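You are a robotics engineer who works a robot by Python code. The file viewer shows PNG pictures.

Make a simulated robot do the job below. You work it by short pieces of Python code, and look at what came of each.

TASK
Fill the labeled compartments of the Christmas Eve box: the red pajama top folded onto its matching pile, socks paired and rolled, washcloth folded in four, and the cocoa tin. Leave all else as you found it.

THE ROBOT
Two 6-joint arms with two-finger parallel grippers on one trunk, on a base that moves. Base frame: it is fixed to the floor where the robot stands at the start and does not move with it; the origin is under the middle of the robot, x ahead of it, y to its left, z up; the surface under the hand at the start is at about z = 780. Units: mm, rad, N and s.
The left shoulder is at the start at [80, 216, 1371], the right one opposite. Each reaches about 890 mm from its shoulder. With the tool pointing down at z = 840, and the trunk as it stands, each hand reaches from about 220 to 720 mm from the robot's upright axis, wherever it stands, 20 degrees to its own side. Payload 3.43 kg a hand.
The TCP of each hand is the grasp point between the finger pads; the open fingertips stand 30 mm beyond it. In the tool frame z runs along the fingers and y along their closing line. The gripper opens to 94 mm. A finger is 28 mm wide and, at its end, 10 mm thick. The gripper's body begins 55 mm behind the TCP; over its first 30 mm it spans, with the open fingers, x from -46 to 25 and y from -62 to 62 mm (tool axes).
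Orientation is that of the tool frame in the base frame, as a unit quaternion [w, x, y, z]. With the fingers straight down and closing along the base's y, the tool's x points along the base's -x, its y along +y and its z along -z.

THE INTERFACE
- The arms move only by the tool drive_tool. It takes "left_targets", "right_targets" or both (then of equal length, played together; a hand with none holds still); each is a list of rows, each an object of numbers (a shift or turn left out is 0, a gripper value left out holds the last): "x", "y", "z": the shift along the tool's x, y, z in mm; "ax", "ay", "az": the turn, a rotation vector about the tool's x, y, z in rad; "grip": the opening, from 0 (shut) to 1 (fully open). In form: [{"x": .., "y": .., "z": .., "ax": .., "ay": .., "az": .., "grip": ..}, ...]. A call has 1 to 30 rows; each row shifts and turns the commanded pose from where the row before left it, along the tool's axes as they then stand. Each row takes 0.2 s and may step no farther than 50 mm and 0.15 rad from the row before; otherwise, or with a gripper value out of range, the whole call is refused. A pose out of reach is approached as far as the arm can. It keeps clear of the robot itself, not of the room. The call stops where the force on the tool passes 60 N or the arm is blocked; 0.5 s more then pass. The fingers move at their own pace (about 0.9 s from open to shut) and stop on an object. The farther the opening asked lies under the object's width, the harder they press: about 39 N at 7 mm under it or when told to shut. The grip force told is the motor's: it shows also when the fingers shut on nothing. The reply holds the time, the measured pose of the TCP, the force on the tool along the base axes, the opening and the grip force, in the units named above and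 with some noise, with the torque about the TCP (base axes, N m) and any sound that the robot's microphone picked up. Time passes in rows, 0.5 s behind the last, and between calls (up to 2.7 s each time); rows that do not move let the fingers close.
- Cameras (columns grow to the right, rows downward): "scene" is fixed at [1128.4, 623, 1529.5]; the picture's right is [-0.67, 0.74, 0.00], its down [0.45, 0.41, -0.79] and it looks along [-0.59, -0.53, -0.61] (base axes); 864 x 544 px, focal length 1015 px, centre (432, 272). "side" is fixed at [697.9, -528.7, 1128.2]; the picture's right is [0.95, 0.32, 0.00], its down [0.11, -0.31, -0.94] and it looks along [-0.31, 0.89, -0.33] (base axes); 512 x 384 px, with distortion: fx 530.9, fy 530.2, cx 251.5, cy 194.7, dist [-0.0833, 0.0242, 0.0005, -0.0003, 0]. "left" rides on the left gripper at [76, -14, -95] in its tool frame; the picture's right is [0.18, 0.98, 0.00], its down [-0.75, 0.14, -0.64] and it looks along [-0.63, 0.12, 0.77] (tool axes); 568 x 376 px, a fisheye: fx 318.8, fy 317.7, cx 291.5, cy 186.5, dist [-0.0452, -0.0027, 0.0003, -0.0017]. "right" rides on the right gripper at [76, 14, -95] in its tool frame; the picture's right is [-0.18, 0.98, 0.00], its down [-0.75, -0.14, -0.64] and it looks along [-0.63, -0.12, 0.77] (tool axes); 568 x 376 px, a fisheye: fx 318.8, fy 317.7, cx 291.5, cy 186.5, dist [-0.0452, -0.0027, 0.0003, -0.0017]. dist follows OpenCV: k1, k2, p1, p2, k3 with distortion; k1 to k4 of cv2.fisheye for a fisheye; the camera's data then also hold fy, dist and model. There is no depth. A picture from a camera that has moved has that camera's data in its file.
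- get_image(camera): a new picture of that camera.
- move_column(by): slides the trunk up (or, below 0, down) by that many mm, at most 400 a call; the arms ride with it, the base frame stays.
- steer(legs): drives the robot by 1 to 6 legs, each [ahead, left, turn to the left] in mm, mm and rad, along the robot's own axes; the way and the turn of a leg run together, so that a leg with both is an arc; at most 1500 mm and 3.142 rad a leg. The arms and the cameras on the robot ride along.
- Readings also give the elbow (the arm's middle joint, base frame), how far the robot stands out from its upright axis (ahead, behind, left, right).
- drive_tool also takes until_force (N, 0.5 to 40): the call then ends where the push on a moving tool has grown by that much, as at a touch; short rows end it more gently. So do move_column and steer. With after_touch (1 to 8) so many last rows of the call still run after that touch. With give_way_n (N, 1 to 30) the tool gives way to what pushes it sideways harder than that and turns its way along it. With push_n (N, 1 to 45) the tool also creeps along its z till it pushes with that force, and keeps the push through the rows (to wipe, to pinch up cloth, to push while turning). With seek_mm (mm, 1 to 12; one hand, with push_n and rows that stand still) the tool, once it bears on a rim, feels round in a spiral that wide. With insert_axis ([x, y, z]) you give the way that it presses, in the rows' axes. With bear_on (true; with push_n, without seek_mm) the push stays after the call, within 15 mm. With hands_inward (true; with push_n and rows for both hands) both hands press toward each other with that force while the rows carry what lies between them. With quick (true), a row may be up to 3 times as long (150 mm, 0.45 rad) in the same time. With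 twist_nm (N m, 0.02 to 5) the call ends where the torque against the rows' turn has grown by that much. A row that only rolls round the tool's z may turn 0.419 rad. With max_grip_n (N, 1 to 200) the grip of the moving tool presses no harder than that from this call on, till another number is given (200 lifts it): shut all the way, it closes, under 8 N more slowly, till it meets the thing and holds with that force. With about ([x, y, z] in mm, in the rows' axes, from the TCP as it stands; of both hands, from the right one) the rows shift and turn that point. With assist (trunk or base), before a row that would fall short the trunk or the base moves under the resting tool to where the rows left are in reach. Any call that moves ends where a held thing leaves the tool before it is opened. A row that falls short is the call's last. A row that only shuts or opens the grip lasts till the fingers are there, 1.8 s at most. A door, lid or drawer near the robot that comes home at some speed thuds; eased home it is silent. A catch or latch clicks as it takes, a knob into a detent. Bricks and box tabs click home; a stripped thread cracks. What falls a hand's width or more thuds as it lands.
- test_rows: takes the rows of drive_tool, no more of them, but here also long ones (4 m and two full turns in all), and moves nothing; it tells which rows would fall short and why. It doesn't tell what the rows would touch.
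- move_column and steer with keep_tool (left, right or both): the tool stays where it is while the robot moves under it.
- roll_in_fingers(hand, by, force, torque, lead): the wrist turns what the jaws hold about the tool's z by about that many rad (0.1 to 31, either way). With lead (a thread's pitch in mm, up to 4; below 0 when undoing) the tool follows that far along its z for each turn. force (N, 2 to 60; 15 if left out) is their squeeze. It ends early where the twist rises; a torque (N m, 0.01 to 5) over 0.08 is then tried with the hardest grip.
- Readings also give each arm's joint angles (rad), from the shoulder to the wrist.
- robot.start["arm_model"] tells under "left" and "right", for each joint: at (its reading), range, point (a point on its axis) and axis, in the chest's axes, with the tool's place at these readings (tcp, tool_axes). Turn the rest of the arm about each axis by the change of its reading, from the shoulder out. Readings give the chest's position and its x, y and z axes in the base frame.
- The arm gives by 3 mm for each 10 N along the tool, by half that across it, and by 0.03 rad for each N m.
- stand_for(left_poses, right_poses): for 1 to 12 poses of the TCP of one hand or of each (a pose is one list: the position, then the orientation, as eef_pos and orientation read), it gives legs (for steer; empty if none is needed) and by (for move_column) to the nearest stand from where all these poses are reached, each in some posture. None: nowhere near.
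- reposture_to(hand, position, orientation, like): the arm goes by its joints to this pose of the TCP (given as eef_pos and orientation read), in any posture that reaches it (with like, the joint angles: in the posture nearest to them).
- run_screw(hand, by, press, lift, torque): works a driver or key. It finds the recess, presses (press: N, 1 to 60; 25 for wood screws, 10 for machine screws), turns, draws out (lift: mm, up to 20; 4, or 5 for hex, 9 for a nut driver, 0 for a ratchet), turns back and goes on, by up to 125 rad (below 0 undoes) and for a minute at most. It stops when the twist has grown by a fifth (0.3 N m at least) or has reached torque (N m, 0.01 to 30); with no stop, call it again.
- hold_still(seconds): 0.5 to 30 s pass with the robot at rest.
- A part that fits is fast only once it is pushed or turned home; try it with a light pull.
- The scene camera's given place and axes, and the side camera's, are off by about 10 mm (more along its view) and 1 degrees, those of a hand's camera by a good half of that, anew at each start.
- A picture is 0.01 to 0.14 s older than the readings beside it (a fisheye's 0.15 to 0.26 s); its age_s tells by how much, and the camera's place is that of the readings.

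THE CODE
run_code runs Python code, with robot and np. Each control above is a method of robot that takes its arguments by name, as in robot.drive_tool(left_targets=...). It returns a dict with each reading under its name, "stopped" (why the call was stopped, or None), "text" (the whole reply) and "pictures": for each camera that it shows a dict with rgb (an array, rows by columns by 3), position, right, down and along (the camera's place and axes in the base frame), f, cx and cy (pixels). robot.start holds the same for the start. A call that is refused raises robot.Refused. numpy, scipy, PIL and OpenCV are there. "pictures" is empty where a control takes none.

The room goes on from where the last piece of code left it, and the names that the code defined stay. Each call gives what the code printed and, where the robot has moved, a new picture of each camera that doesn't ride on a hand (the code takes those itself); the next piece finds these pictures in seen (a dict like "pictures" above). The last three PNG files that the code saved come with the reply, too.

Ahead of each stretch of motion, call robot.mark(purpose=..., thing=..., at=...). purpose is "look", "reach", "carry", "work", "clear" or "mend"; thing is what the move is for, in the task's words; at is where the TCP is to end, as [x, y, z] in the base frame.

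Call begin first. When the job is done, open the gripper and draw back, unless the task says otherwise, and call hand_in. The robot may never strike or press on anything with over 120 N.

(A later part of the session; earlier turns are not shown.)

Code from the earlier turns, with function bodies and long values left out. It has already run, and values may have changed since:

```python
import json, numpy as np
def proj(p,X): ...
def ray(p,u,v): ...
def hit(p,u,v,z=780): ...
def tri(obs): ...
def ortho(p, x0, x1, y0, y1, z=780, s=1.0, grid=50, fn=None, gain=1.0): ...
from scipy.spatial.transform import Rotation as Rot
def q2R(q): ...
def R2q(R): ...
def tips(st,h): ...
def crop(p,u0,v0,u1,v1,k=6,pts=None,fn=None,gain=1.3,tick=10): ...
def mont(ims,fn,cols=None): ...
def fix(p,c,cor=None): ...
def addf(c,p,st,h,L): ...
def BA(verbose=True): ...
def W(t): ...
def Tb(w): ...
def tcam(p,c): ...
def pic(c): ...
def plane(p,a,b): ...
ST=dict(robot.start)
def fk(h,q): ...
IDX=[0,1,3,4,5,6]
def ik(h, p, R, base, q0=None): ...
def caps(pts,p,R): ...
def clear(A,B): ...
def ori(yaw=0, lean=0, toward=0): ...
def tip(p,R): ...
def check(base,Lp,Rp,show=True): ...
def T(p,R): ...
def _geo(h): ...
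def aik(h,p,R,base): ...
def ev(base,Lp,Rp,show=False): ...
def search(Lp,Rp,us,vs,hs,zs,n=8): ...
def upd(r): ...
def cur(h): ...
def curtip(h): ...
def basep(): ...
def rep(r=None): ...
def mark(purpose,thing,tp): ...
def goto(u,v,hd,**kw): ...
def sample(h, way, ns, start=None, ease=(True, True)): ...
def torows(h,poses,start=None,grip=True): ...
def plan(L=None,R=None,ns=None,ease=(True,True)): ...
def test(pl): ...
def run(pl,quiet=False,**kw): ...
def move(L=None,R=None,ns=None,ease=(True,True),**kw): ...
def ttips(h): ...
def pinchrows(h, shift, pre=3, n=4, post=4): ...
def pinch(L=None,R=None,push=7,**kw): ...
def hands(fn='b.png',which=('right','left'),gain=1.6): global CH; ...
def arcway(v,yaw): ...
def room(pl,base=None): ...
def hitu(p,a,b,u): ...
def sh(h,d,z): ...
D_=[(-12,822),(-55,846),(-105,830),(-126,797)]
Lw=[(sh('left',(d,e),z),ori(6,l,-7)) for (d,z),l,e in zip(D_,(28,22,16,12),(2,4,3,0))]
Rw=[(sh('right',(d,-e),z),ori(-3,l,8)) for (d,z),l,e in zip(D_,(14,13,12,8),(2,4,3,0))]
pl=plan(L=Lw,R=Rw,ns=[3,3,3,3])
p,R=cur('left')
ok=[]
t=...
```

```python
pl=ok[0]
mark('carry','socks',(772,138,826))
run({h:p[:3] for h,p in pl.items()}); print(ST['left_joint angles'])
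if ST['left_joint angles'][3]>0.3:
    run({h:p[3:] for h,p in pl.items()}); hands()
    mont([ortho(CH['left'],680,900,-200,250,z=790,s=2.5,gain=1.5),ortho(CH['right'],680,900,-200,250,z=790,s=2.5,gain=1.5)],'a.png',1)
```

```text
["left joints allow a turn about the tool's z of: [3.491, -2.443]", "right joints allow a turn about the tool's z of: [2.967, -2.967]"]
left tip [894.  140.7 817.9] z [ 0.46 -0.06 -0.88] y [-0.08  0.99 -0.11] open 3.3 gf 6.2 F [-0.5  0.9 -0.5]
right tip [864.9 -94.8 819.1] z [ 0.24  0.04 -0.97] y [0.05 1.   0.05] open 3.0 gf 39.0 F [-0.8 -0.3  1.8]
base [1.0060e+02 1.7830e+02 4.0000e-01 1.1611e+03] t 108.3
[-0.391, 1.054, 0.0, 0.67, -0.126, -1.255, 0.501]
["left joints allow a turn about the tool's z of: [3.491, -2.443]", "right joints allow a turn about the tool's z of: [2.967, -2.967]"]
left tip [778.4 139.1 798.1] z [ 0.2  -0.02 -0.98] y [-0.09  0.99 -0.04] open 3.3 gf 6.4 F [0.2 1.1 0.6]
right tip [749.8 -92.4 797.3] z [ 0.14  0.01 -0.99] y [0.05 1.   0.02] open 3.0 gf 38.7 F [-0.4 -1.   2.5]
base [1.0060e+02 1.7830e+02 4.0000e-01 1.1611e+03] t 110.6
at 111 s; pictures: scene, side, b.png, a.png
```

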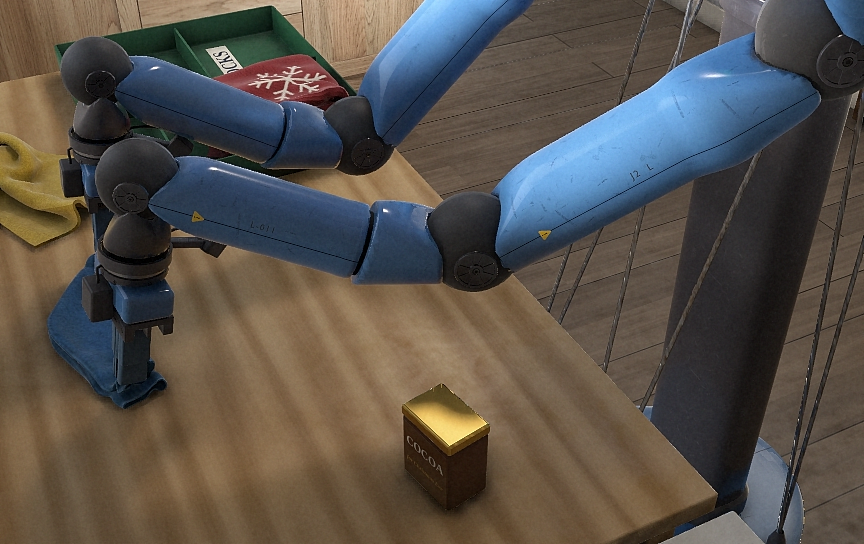

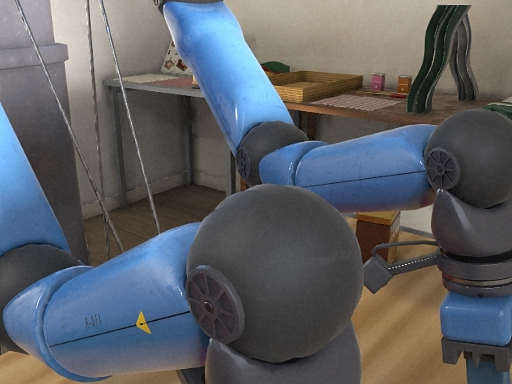

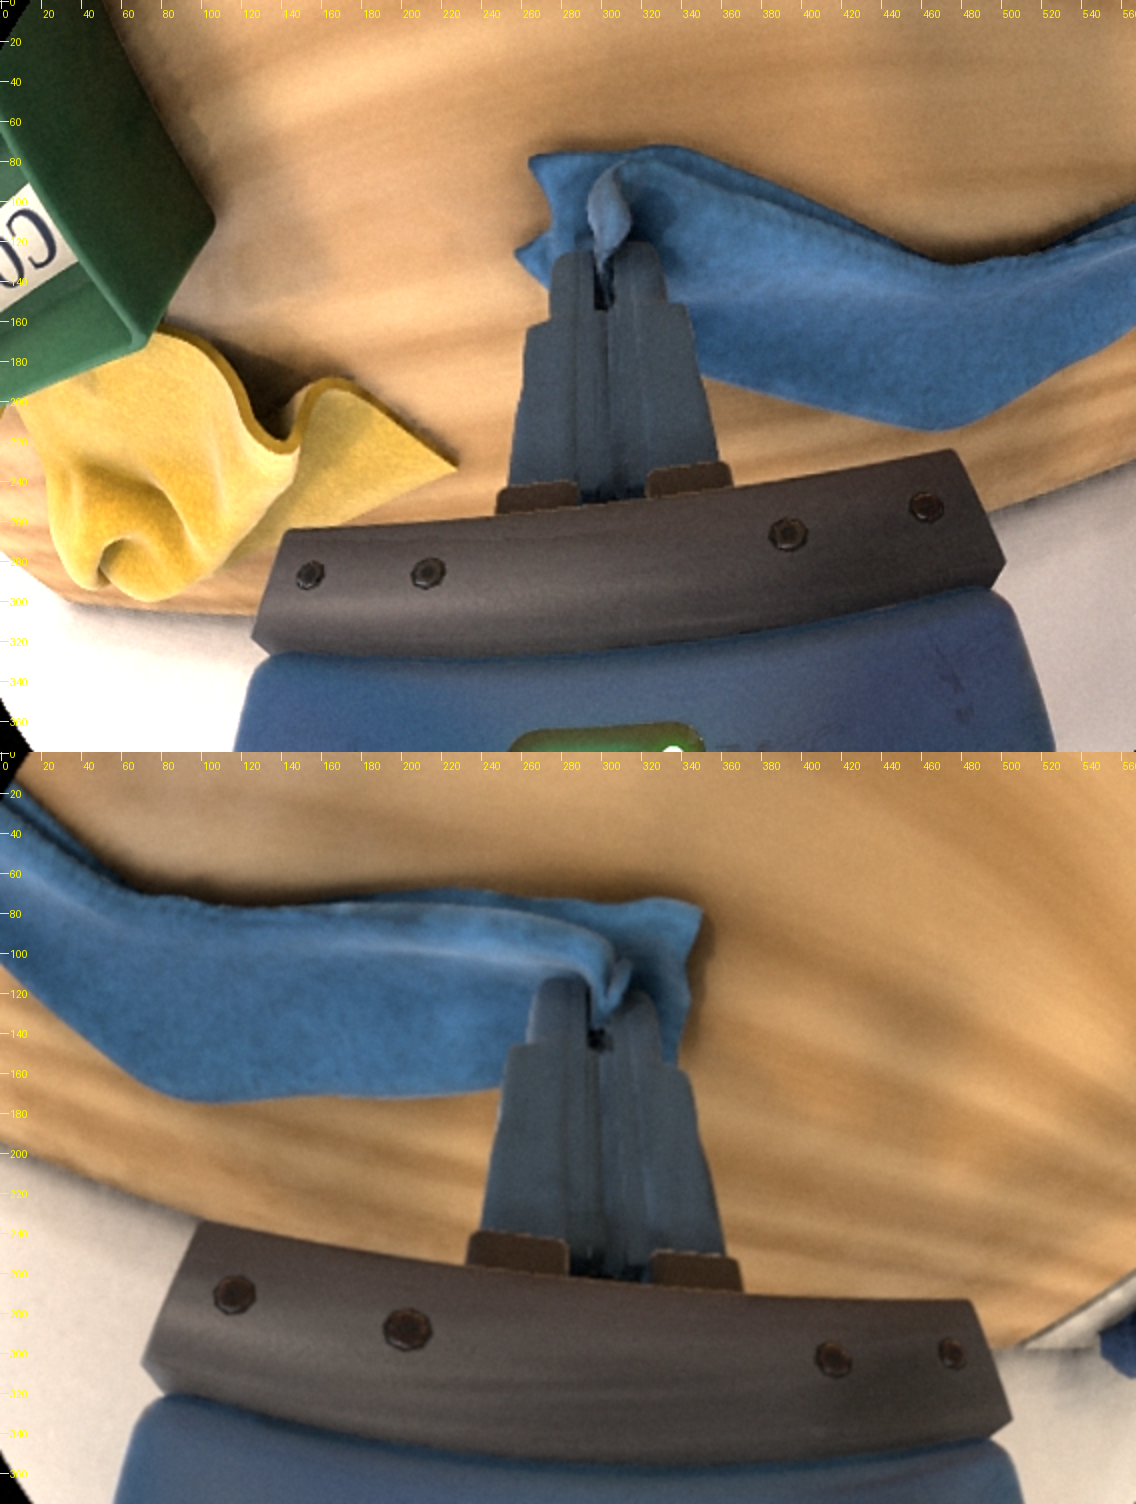

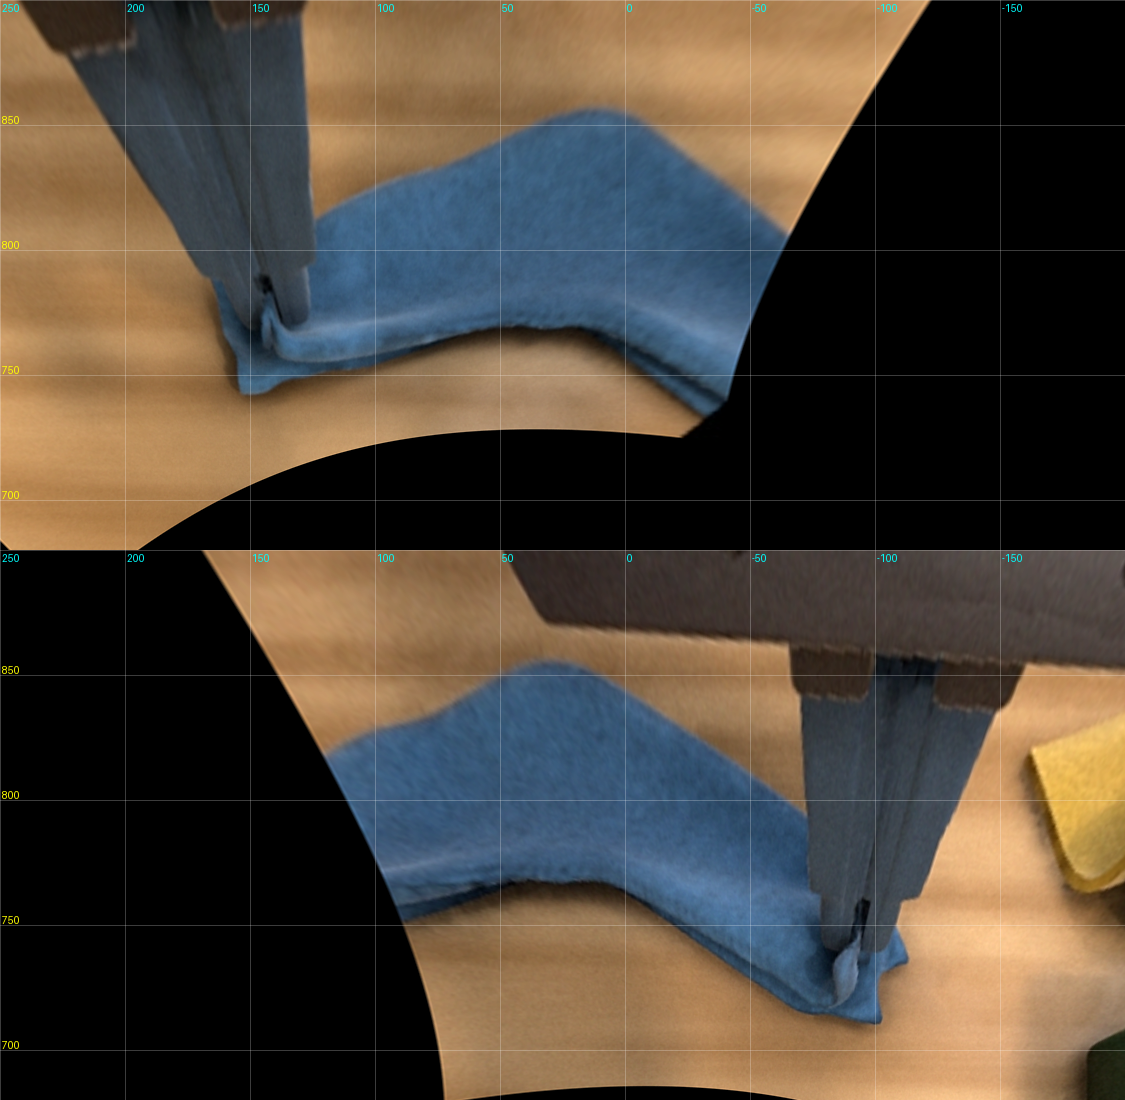

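```python
Lw=[((775,154,797),ori(12,6,-30),46),((774,154,792),ori(20,6,-65),46),((774,153,786),ori(20,6,-65),46)]
Rw=[((750,-106,798),ori(-3,8,8),44),((752,-112,815),ori(-3,13,5),44),((752,-112,835),ori(-3,18,5),44)]
pl=plan(L=Lw,R=Rw,ns=[3,2,2]); t=test(pl); room(pl)
if 'every row' in t:
    mark('reach','socks',(774,155,816))
    run(pl); hands()
```

```text
rows 7 model [2.0000e-02 1.2019e+02]
every row is in reach
room {'r:table': 46}
["left joints allow a turn about the tool's z of: [3.665, -2.269]", "right joints allow a turn about the tool's z of: [2.967, -2.793]"]
left tip [774.3 152.4 785.7] z [ 0.04 -0.09 -0.99] y [-0.34  0.93 -0.1 ] open 45.5 gf 0.1 F [ 0.3 -0.8  0.9]
right tip [ 751.5 -112.3  835.1] z [ 0.31  0.03 -0.95] y [0.05 1.   0.05] open 43.8 gf 0.0 F [-1.2 -0.3  1.7]
base [1.0060e+02 1.7830e+02 4.0000e-01 1.1611e+03] t 112.5
at 112 s; pictures: scene, side, b.png
```

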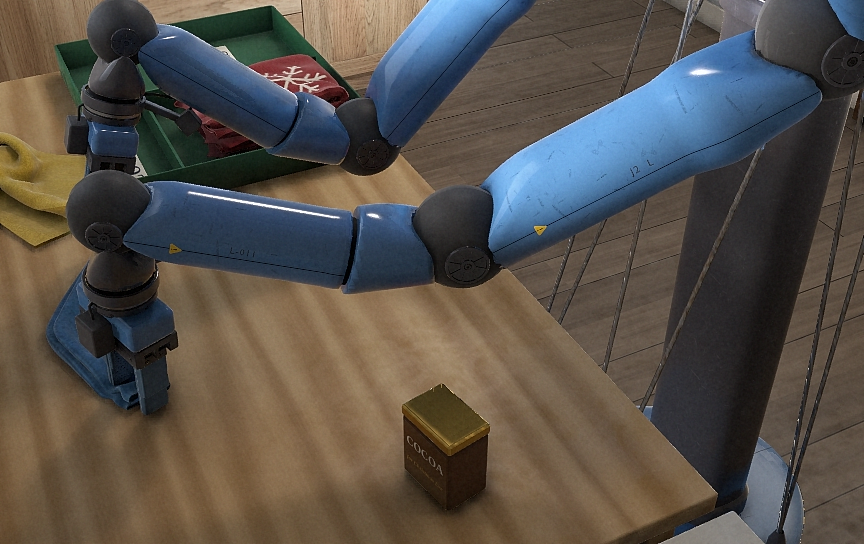

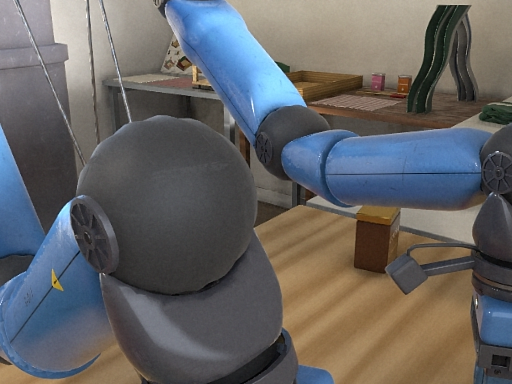

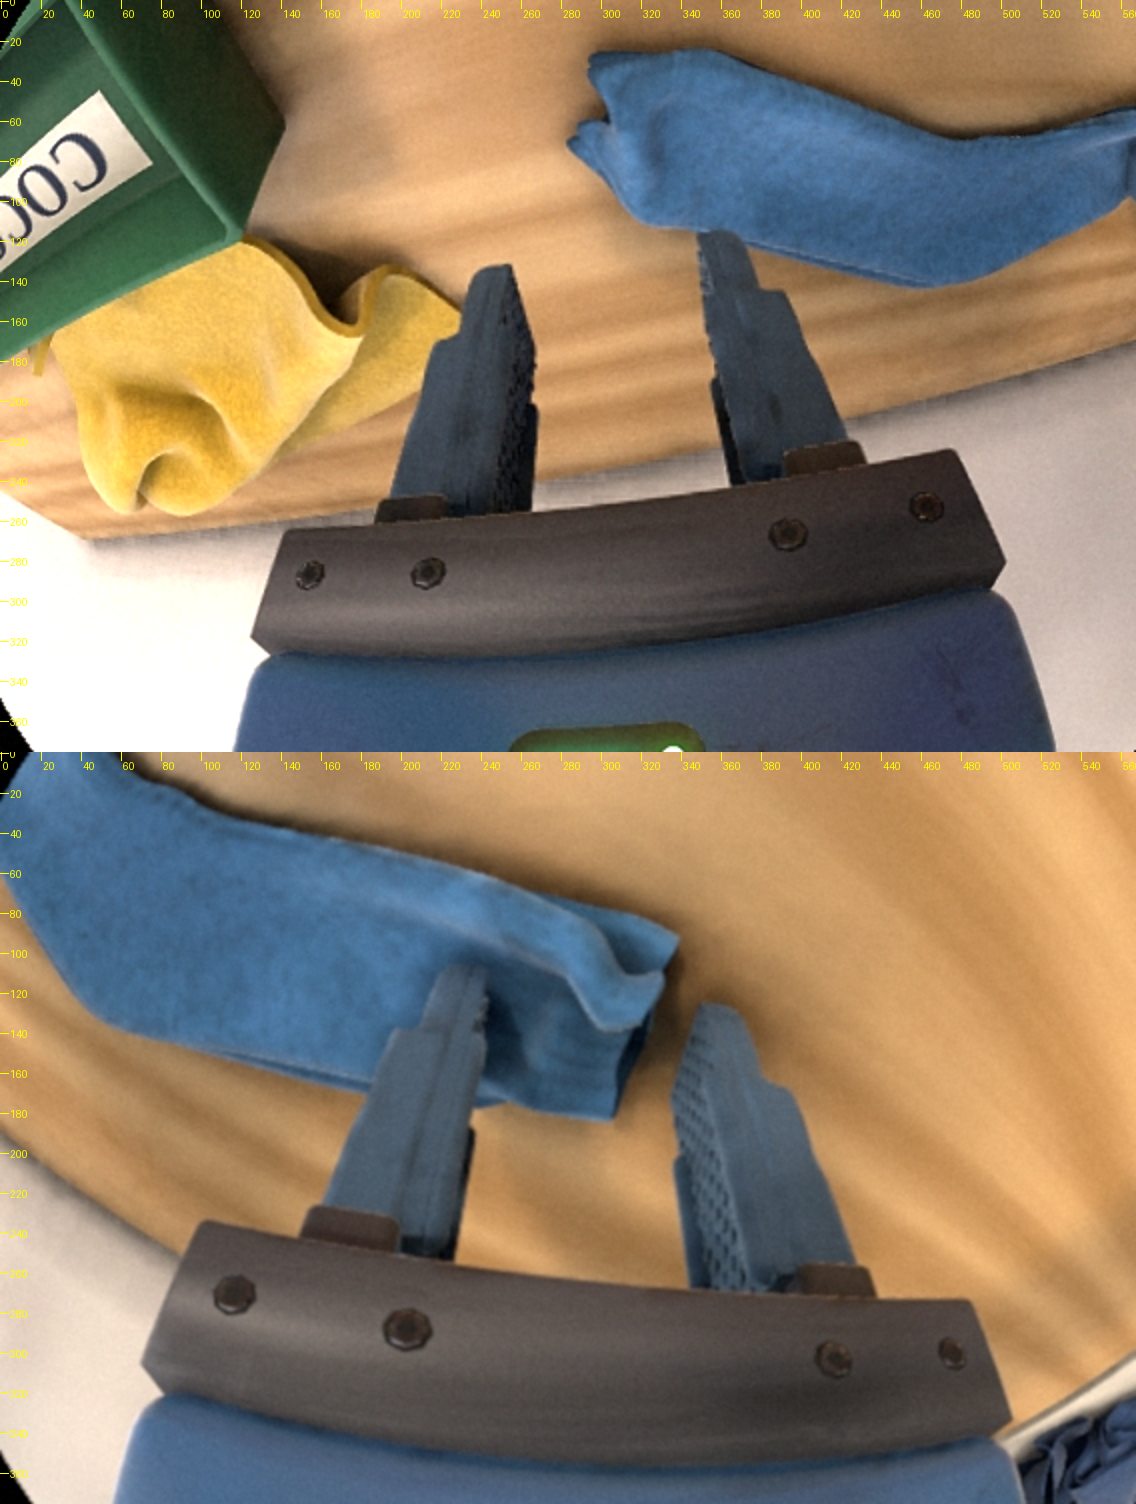

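```python
mark('work','socks',(779,137,815))
pinch(L=(5.5,-15.5,-1),pre=3,push=7); hands(which=('left',))
def point(heading,pitch,roll=0):
    # tool z toward heading (deg), pitched down by pitch; roll 0: jaws close horizontally, camera underneath; roll is clockwise seen from behind
    return ori(heading,90-pitch,heading)@Rot.from_euler('z',np.radians(roll)).as_matrix()
def track(h,poses,base,q0):
    q=np.array(q0,float); out=[]
    for p,R in poses:
        q,e,_=ik(h,p,R,(base[0],base[1],np.radians(base[2]),base[3]),q); out.append((q[IDX].round(2).tolist(),round(e)))
    return out
b=basep(); b2=(b[0],b[1],b[2],1290)
for hd,pt in [(12,25),(12,10),(12,0),(25,20),(0,20),(25,5),(0,5)]:
    print(hd,pt,track('right',[T((720,80,1000),point(hd,pt,r)) for r in (0,-80,-160)],b2,ST['right_joint angles']))
```

```text
["left joints allow a turn about the tool's z of: [3.665, -2.269]"]
left tip [779.6 137.2 783.5] z [ 0.05 -0.1  -0.99] y [-0.34  0.93 -0.11] open 6.8 gf 11.4 F [0.1 2.  6. ]
right tip [ 751.2 -112.5  835.8] z [ 0.31  0.03 -0.95] y [0.05 1.   0.05] open 43.8 gf 0.0 F [-0.1  0.9  0.7]
base [1.006e+02 1.784e+02 4.000e-01 1.161e+03] t 114.8
12 25 [([-0.21, 0.08, 2.16, -0.01, -1.1, 0.01], 0), ([-0.21, 0.08, 2.16, -0.01, -1.1, -1.39], 0), ([-0.21, 0.08, 2.16, -0.01, -1.1, -2.79], 0)]
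12 10 [([-0.21, -0.05, 2.1, -0.01, -0.66, 0.01], 0), ([-0.21, -0.05, 2.1, -0.01, -0.66, -1.39], 0), ([-0.21, -0.05, 2.1, -0.01, -0.66, -2.78], 0)]
12 0 [([-0.21, -0.09, 2.01, -0.02, -0.35, 0.02], 0), ([-0.21, -0.09, 2.01, -0.02, -0.35, -1.38], 0), ([-0.21, -0.09, 2.01, -0.02, -0.35, -2.77], 0)]
25 20 [([-0.06, 0.05, 2.12, 0.41, -1.02, -0.36], 0), ([-0.06, 0.05, 2.12, 0.41, -1.02, -1.75], 0), ([-0.11, 0.05, 2.14, 0.28, -1.02, -3.0], 17)]
0 20 [([-0.35, 0.05, 2.12, -0.39, -1.01, 0.34], 0), ([-0.35, 0.05, 2.12, -0.39, -1.01, -1.05], 0), ([-0.35, 0.05, 2.12, -0.39, -1.01, -2.45], 0)]
25 5 [([-0.05, -0.04, 2.03, 0.69, -0.62, -0.62], 0), ([-0.05, -0.04, 2.03, 0.69, -0.62, -2.02], 0), ([-0.15, -0.05, 2.07, 0.27, -0.59, -3.0], 29)]
0 5 [([-0.36, -0.05, 2.03, -0.67, -0.62, 0.6], 0), ([-0.36, -0.05, 2.03, -0.67, -0.62, -0.79], 0), ([-0.36, -0.05, 2.03, -0.67, -0.62, -2.19], 0)]
at 115 s; pictures: scene, side, b.png
```

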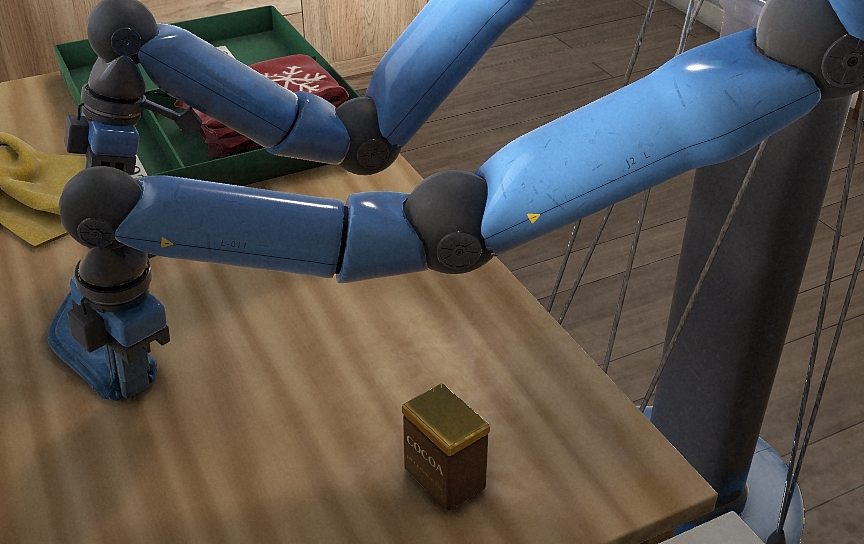

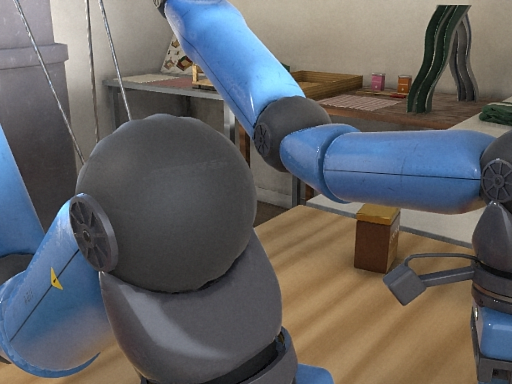

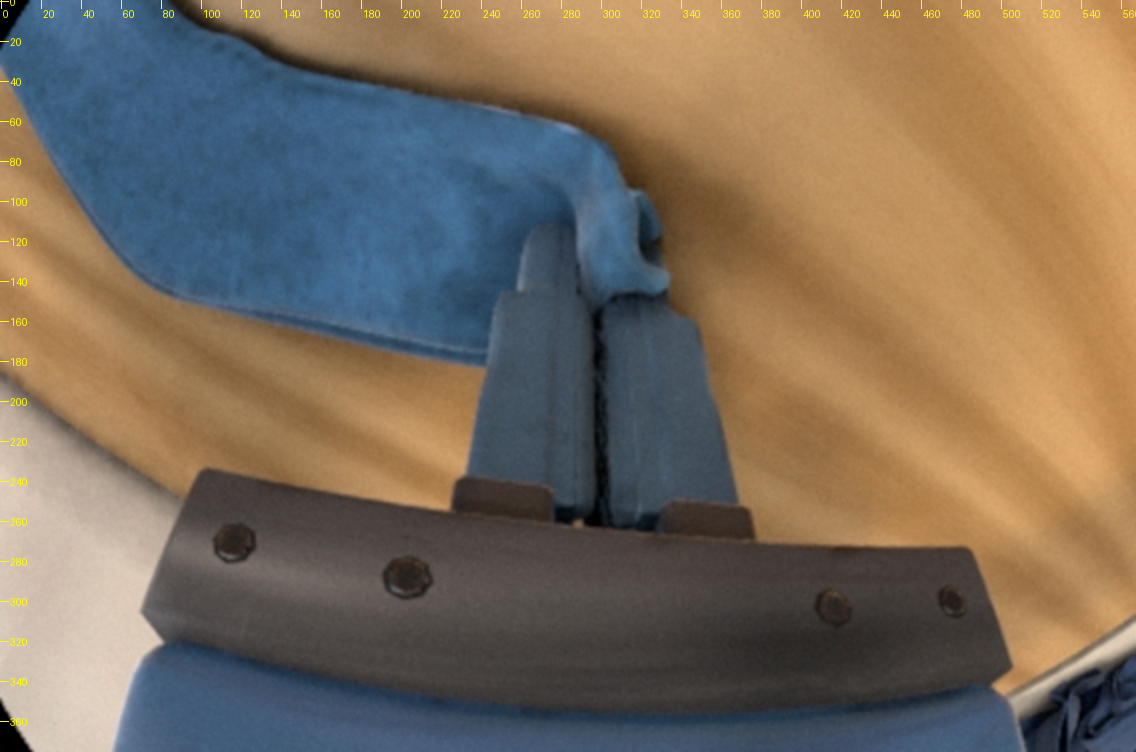

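```python
mark('carry','socks',(745,120,1270))
r=upd(robot.move_column(by=130)); rep(r)
Lw=[((775,110,1020),ori(19,32,-55)),((760,95,1160),ori(18,58,-68)),((750,92,1262),ori(18,75,-72))]
Rw=[((700,-75,990),point(5,55,-50),60),((650,5,1015),point(14,38,-102),60),((645,55,1030),point(21,25,-150),60)]
pl=plan(L=Lw,R=Rw,ns=[7,7,7]); t=test(pl); room(pl)
if 'every row' in t:
    run(pl); hands(); print(ST['right_joint angles'],ST['left_joint angles'])
```

```text
left tip [780.1 136.8 909.4] z [ 0.05 -0.1  -0.99] y [-0.34  0.93 -0.11] open 6.4 gf 9.6 F [ 0.2  0.4 -0.3]
right tip [ 752.5 -112.5  964.6] z [ 0.31  0.03 -0.95] y [0.05 1.   0.05] open 43.8 gf 0.0 F [-0.3  1.4  2.2]
base [1.0060e+02 1.7840e+02 4.0000e-01 1.2907e+03] t 116.9
rows 23 model [7.0000e-02 1.4074e+02]
every row is in reach
room {}
["left joints allow a turn about the tool's z of: [4.014, -1.92]", "right joints allow a turn about the tool's z of: [5.76, 0.0]"]
left tip [ 750.    91.4 1262.5] z [ 0.3  -0.92 -0.26] y [-0.08  0.24 -0.97] open 6.1 gf 8.5 F [ 1.7 -0.3  2.6]
right tip [ 644.2   54.5 1030.3] z [ 0.85  0.33 -0.42] y [ 0.12 -0.88 -0.45] open 60.8 gf 0.0 F [-0.2 -5.5  2.3]
base [1.0060e+02 1.7830e+02 4.0000e-01 1.2907e+03] t 122.0
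[-0.035, -0.061, 0.0, 2.433, 0.309, -1.267, -2.855] [-0.187, 0.857, 0.0, 1.682, 1.021, -1.524, 1.051]
at 122 s; pictures: scene, side, b.png
```

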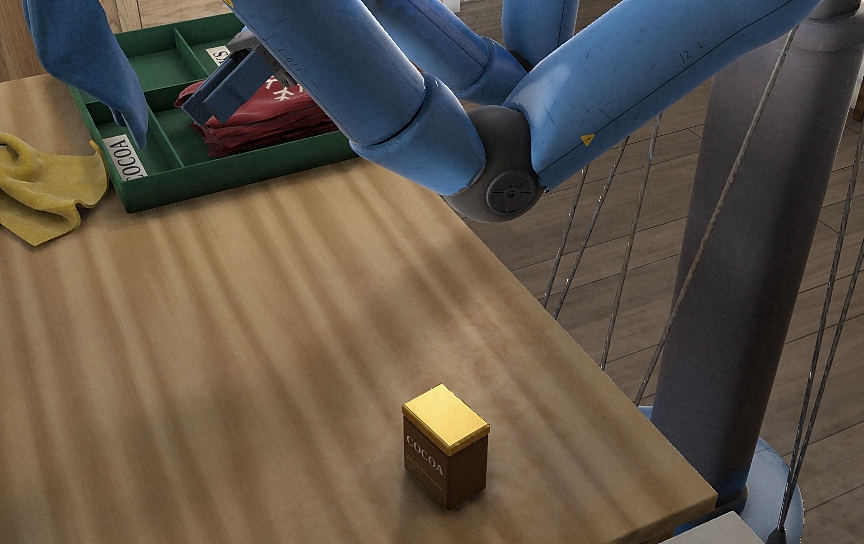

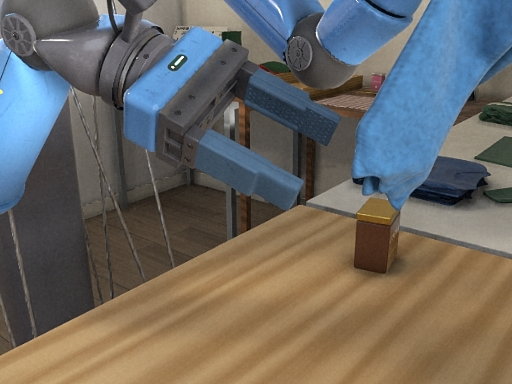

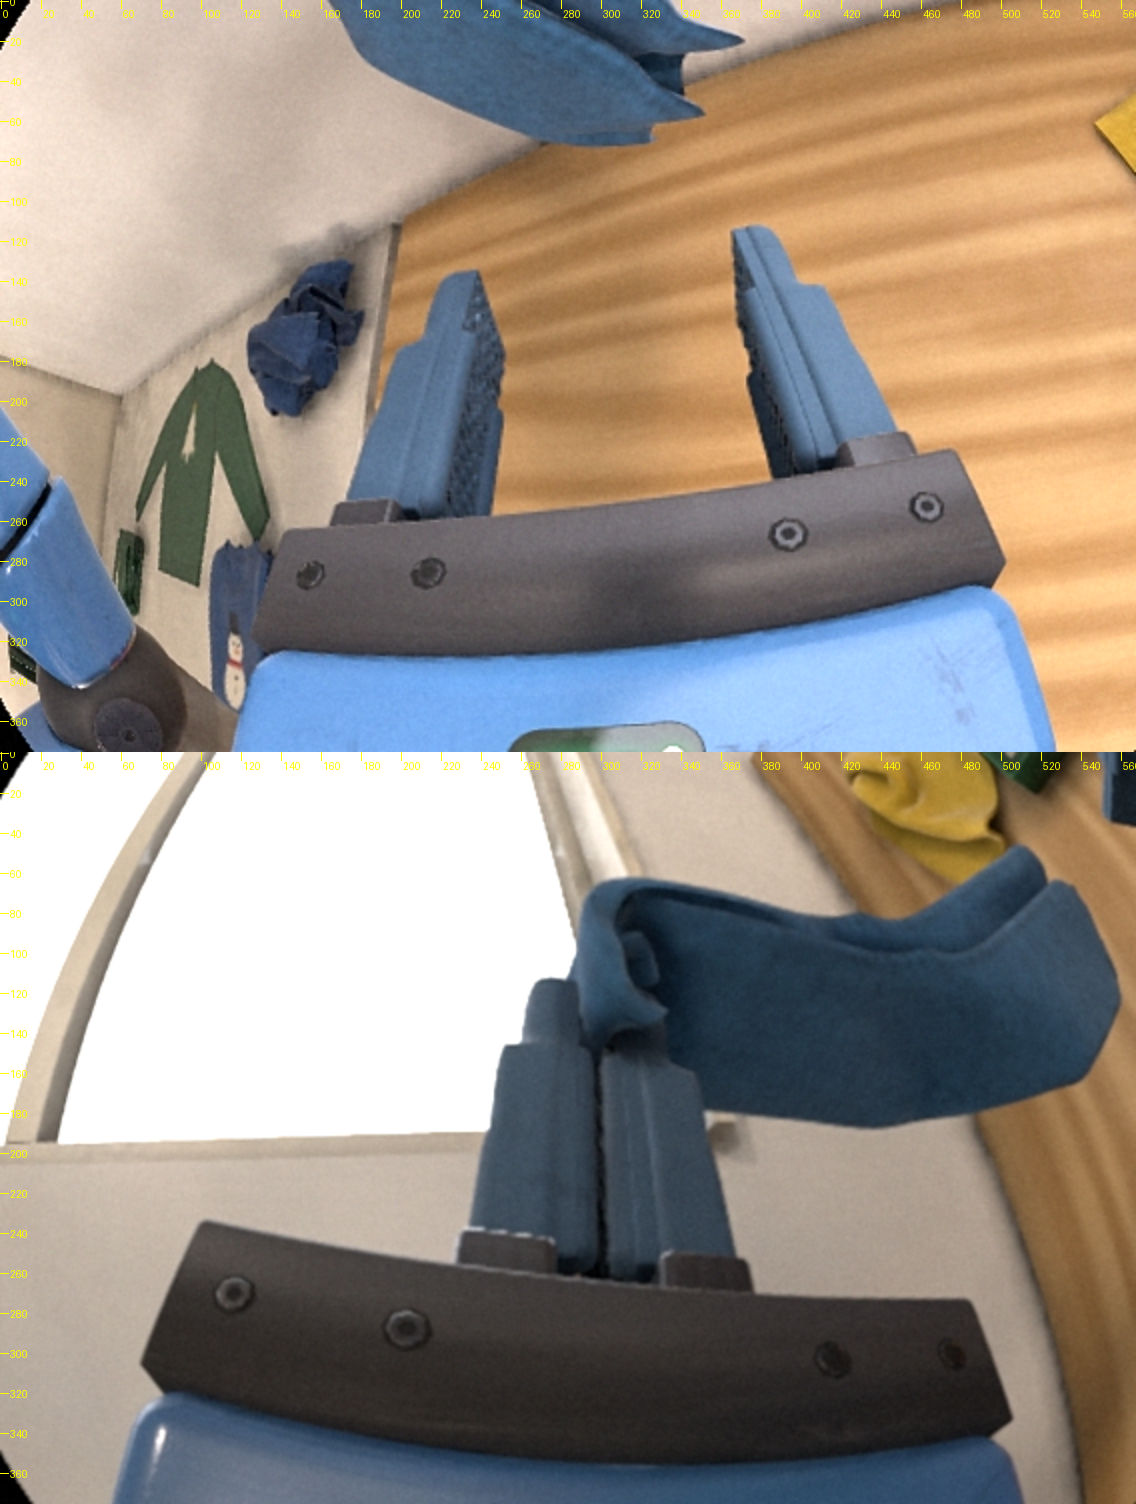

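```python
s=pic('scene'); d=pic('side'); h=pic('right'); hl=pic('left')
mont([crop(s,0,0,220,180,k=4,tick=20,gain=1.8),crop(d,300,0,512,230,k=4,tick=20,gain=1.2)],'a.png')
crop(h,140,0,400,100,k=5,tick=10,gain=1.5,fn='b.png')
print(tri([(s,144,149),(d,397,209)])); print(tri([(h,371,20),(d,397,209)])); print(tri([(h,351,56),(d,397,209)]))
```

```text
(array([ 705.60139267,   54.41975776, 1006.74223554]), [0.39028644832303167, 0.39028644832333154])
(array([ 722.91154488,   12.38546196, 1023.28133583]), [0.34882362060949657, 0.3488236206094967])
(array([ 712.31102168,   34.88330929, 1012.37068381]), [2.327080894427806, 2.3270808944279318])
at 122 s; pictures: a.png, b.png
```

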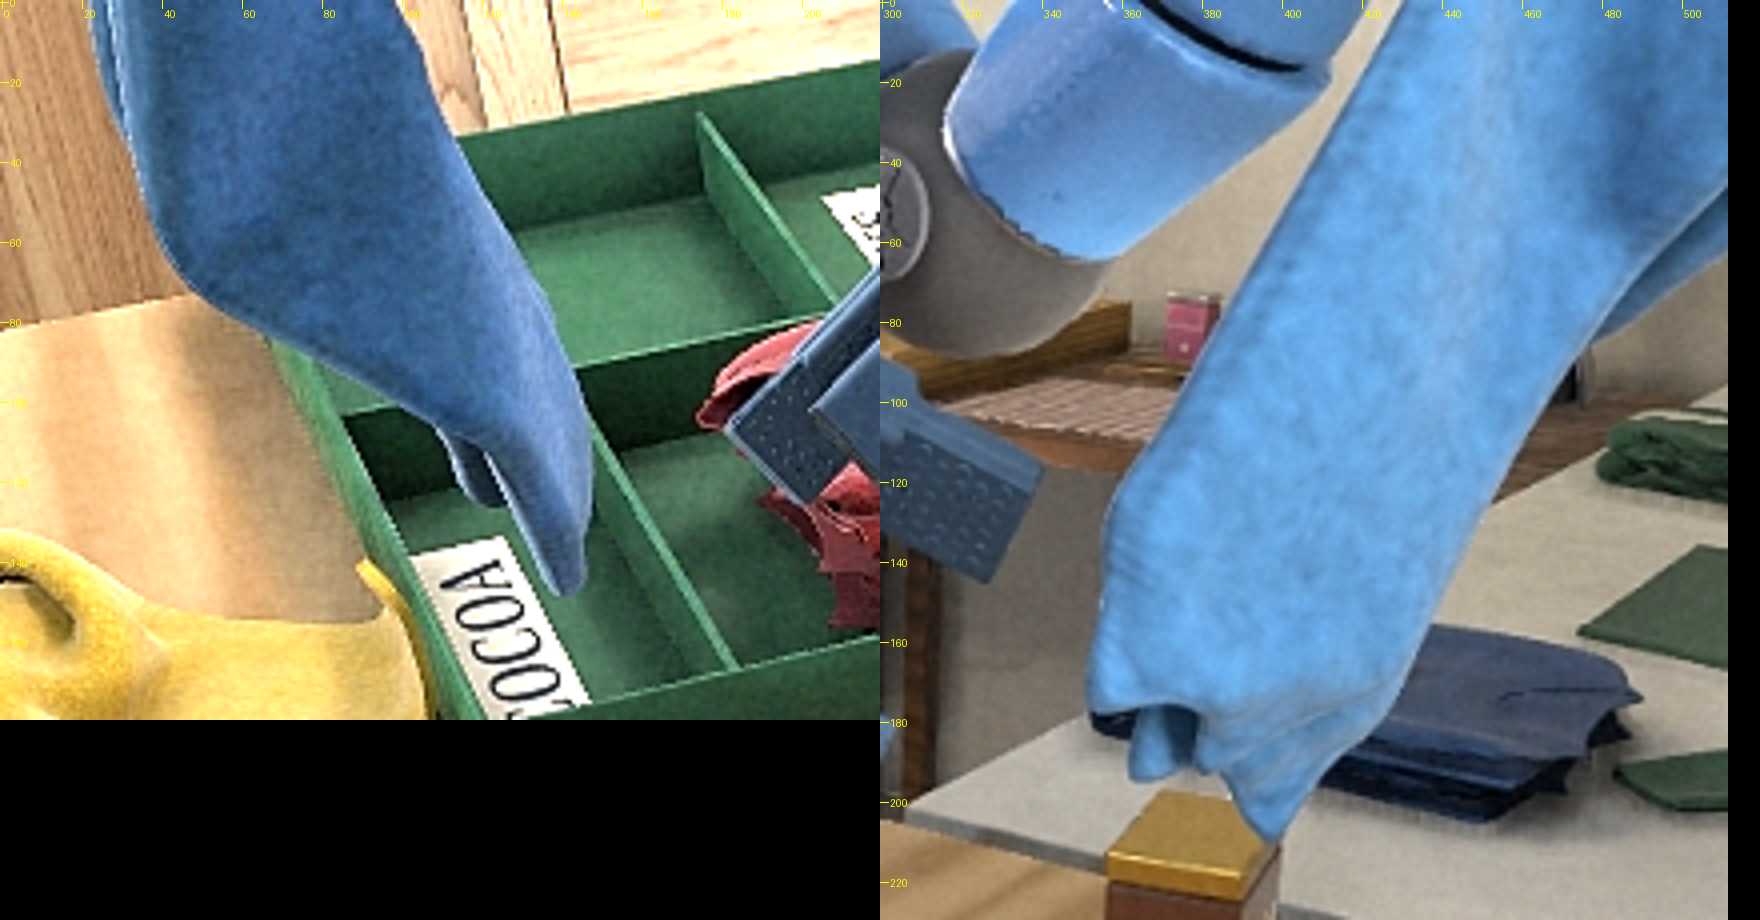

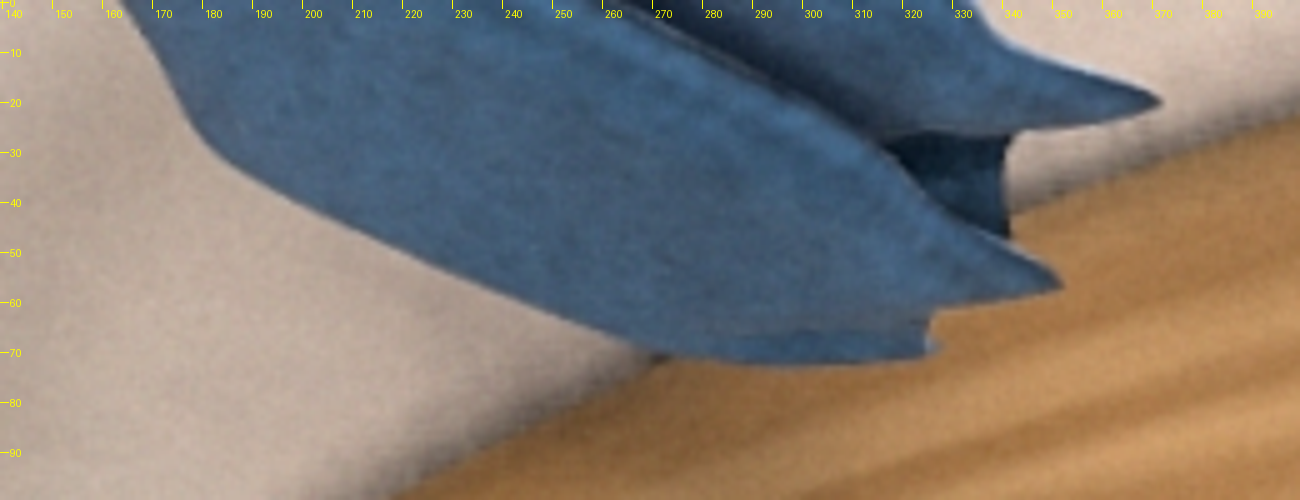

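```python
Hs={'Lin':(352,57),'Lout':(327,69),'Rin':(371,20),'Rout':(342,47),'Lsh':(180,29)}
Ds={'f_in':(352,175),'f_out':(397,209),'r1':(354,183),'r2':(364,194),'r3':(381,192),'shin':(357,122),'shout':(428,175)}
for a,pa in Hs.items():
    for b_,pb in Ds.items():
        X,e=tri([(h,*pa),(d,*pb)])
        if e[0]<3.5: print(a,b_,X.round(0),round(e[0],1),'scene',proj(s,X).round(0),'left',proj(hl,X).round(0))
print(h['position'].round(0))
for pa,pb in [((45,71),(505,172)),((45,71),(480,178)),((45,71),(540,163))]: print(tri([(s,*pa),(hl,*pb)]))
```

```text
Lin f_in [ 688.   23. 1034.] 0.3 scene [149. 108.] left [538.  57.]
Lin f_out [ 712.   35. 1012.] 2.8 scene [132. 137.] left [540.  87.]
Lin r1 [ 690.   24. 1030.] 1.0 scene [148. 112.] left [538.  60.]
Lin r2 [ 696.   27. 1024.] 1.2 scene [143. 120.] left [539.  68.]
Lin r3 [ 702.   30. 1022.] 2.9 scene [138. 125.] left [539.  75.]
Lout f_in [ 683.   36. 1033.] 3.1 scene [157. 114.] left [549.  64.]
Lout f_out [ 708.   51. 1009.] 1.2 scene [140. 147.] left [552.  98.]
Lout r3 [ 698.   46. 1020.] 0.7 scene [147. 132.] left [551.  85.]
Rin f_in [ 698.    5. 1042.] 1.6 scene [133.  95.] left [517.  49.]
Rin f_out [ 723.   12. 1023.] 0.3 scene [114. 120.] left [517.  76.]
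Rin r1 [ 701.    5. 1039.] 2.8 scene [131.  99.] left [518.  52.]
Rin r2 [ 707.    7. 1033.] 3.1 scene [126. 106.] left [518.  59.]
Rin r3 [ 713.   10. 1032.] 0.7 scene [121. 110.] left [517.  66.]
Rout f_in [ 690.   24. 1037.] 3.3 scene [146. 106.] left [535.  58.]
Rout f_out [ 715.   36. 1016.] 1.6 scene [129. 135.] left [537.  89.]
Rout r3 [ 705.   31. 1026.] 1.1 scene [135. 123.] left [536.  77.]
[ 576.  -27. 1148.]
(array([ 766.31803989,  101.48342274, 1117.3391242 ]), [18.85674620018264, 18.856746200182577])
(array([ 774.99333763,   98.38177139, 1121.98687001]), [8.630919656694184, 8.63091965669408])
(array([ 752.53353533,  109.35727978, 1115.94118309]), [33.24152197575848, 33.24152197575846])
at 122 s; pictures: none, as the robot has not moved
```

```python
Lw=[((775,170,1262),ori(-4,75,-94))]
Rw=[((668,114,1068),point(23,28,-156),84)]
pl=plan(L=Lw,R=Rw,ns=[9]); t=test(pl); room(pl)
if 'every row' in t:
    mark('reach','socks',(644,104,1082))
    run(pl); print(ST['right_joint angles'],ST['left_joint angles'])
```

```text
rows 9 model [1.4000e-01 1.9015e+02]
every row is in reach
room {}
["left joints allow a turn about the tool's z of: [3.491, -2.269]", "right joints allow a turn about the tool's z of: [5.76, -0.175]"]
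left tip [ 775.2  169.9 1262.2] z [-0.07 -0.96 -0.26] y [ 0.02  0.26 -0.97] open 6.1 gf 8.5 F [ 1.5 -1.9  3.1]
right tip [ 667.7  113.7 1067.7] z [ 0.81  0.35 -0.47] y [ 0.18 -0.91 -0.36] open 83.9 gf 0.1 F [ 0.5 -4.2  3.5]
base [1.0060e+02 1.7830e+02 4.0000e-01 1.2907e+03] t 124.3
[-0.215, 0.152, 0.0, 2.389, 0.159, -1.47, -2.82] [-0.01, 1.096, 0.0, 1.136, 1.403, -1.787, 0.634]
at 124 s; pictures: scene, side
```

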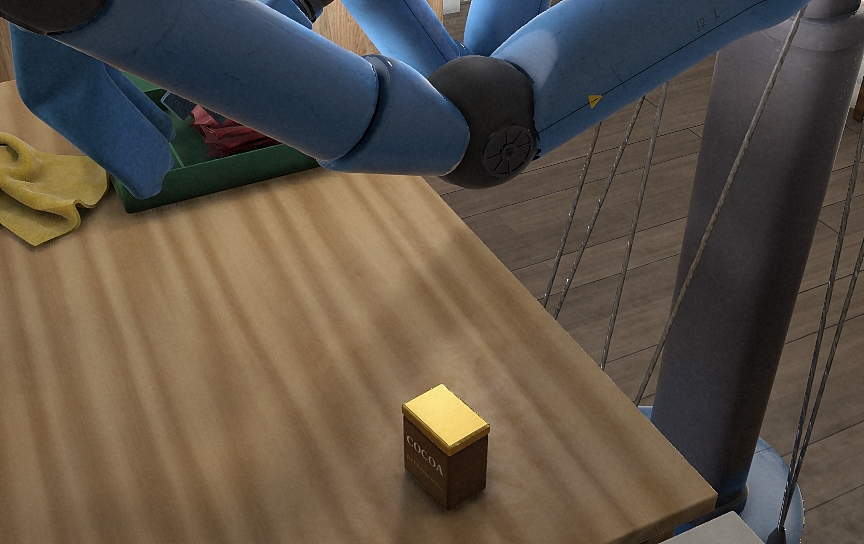

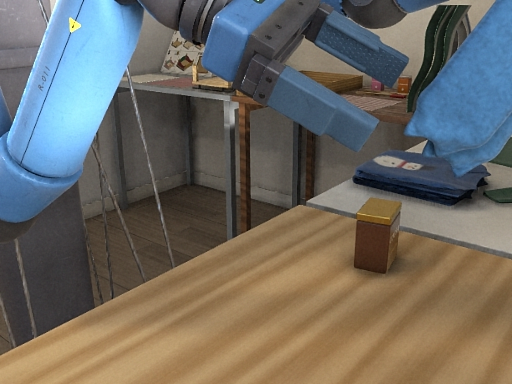

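```python
s=pic('scene'); d=pic('side'); h=pic('right'); hl=pic('left')
mont([crop(s,0,0,240,230,k=4,tick=20,gain=1.8),crop(d,280,0,512,230,k=4,tick=20,gain=1.2)],'a.png')
mont([crop(h,100,0,468,200,k=4,tick=20,gain=1.5),crop(hl,200,0,568,200,k=4,tick=20,gain=1.5)],'b.png',1)
```

```text
at 126 s; pictures: a.png, b.png
```

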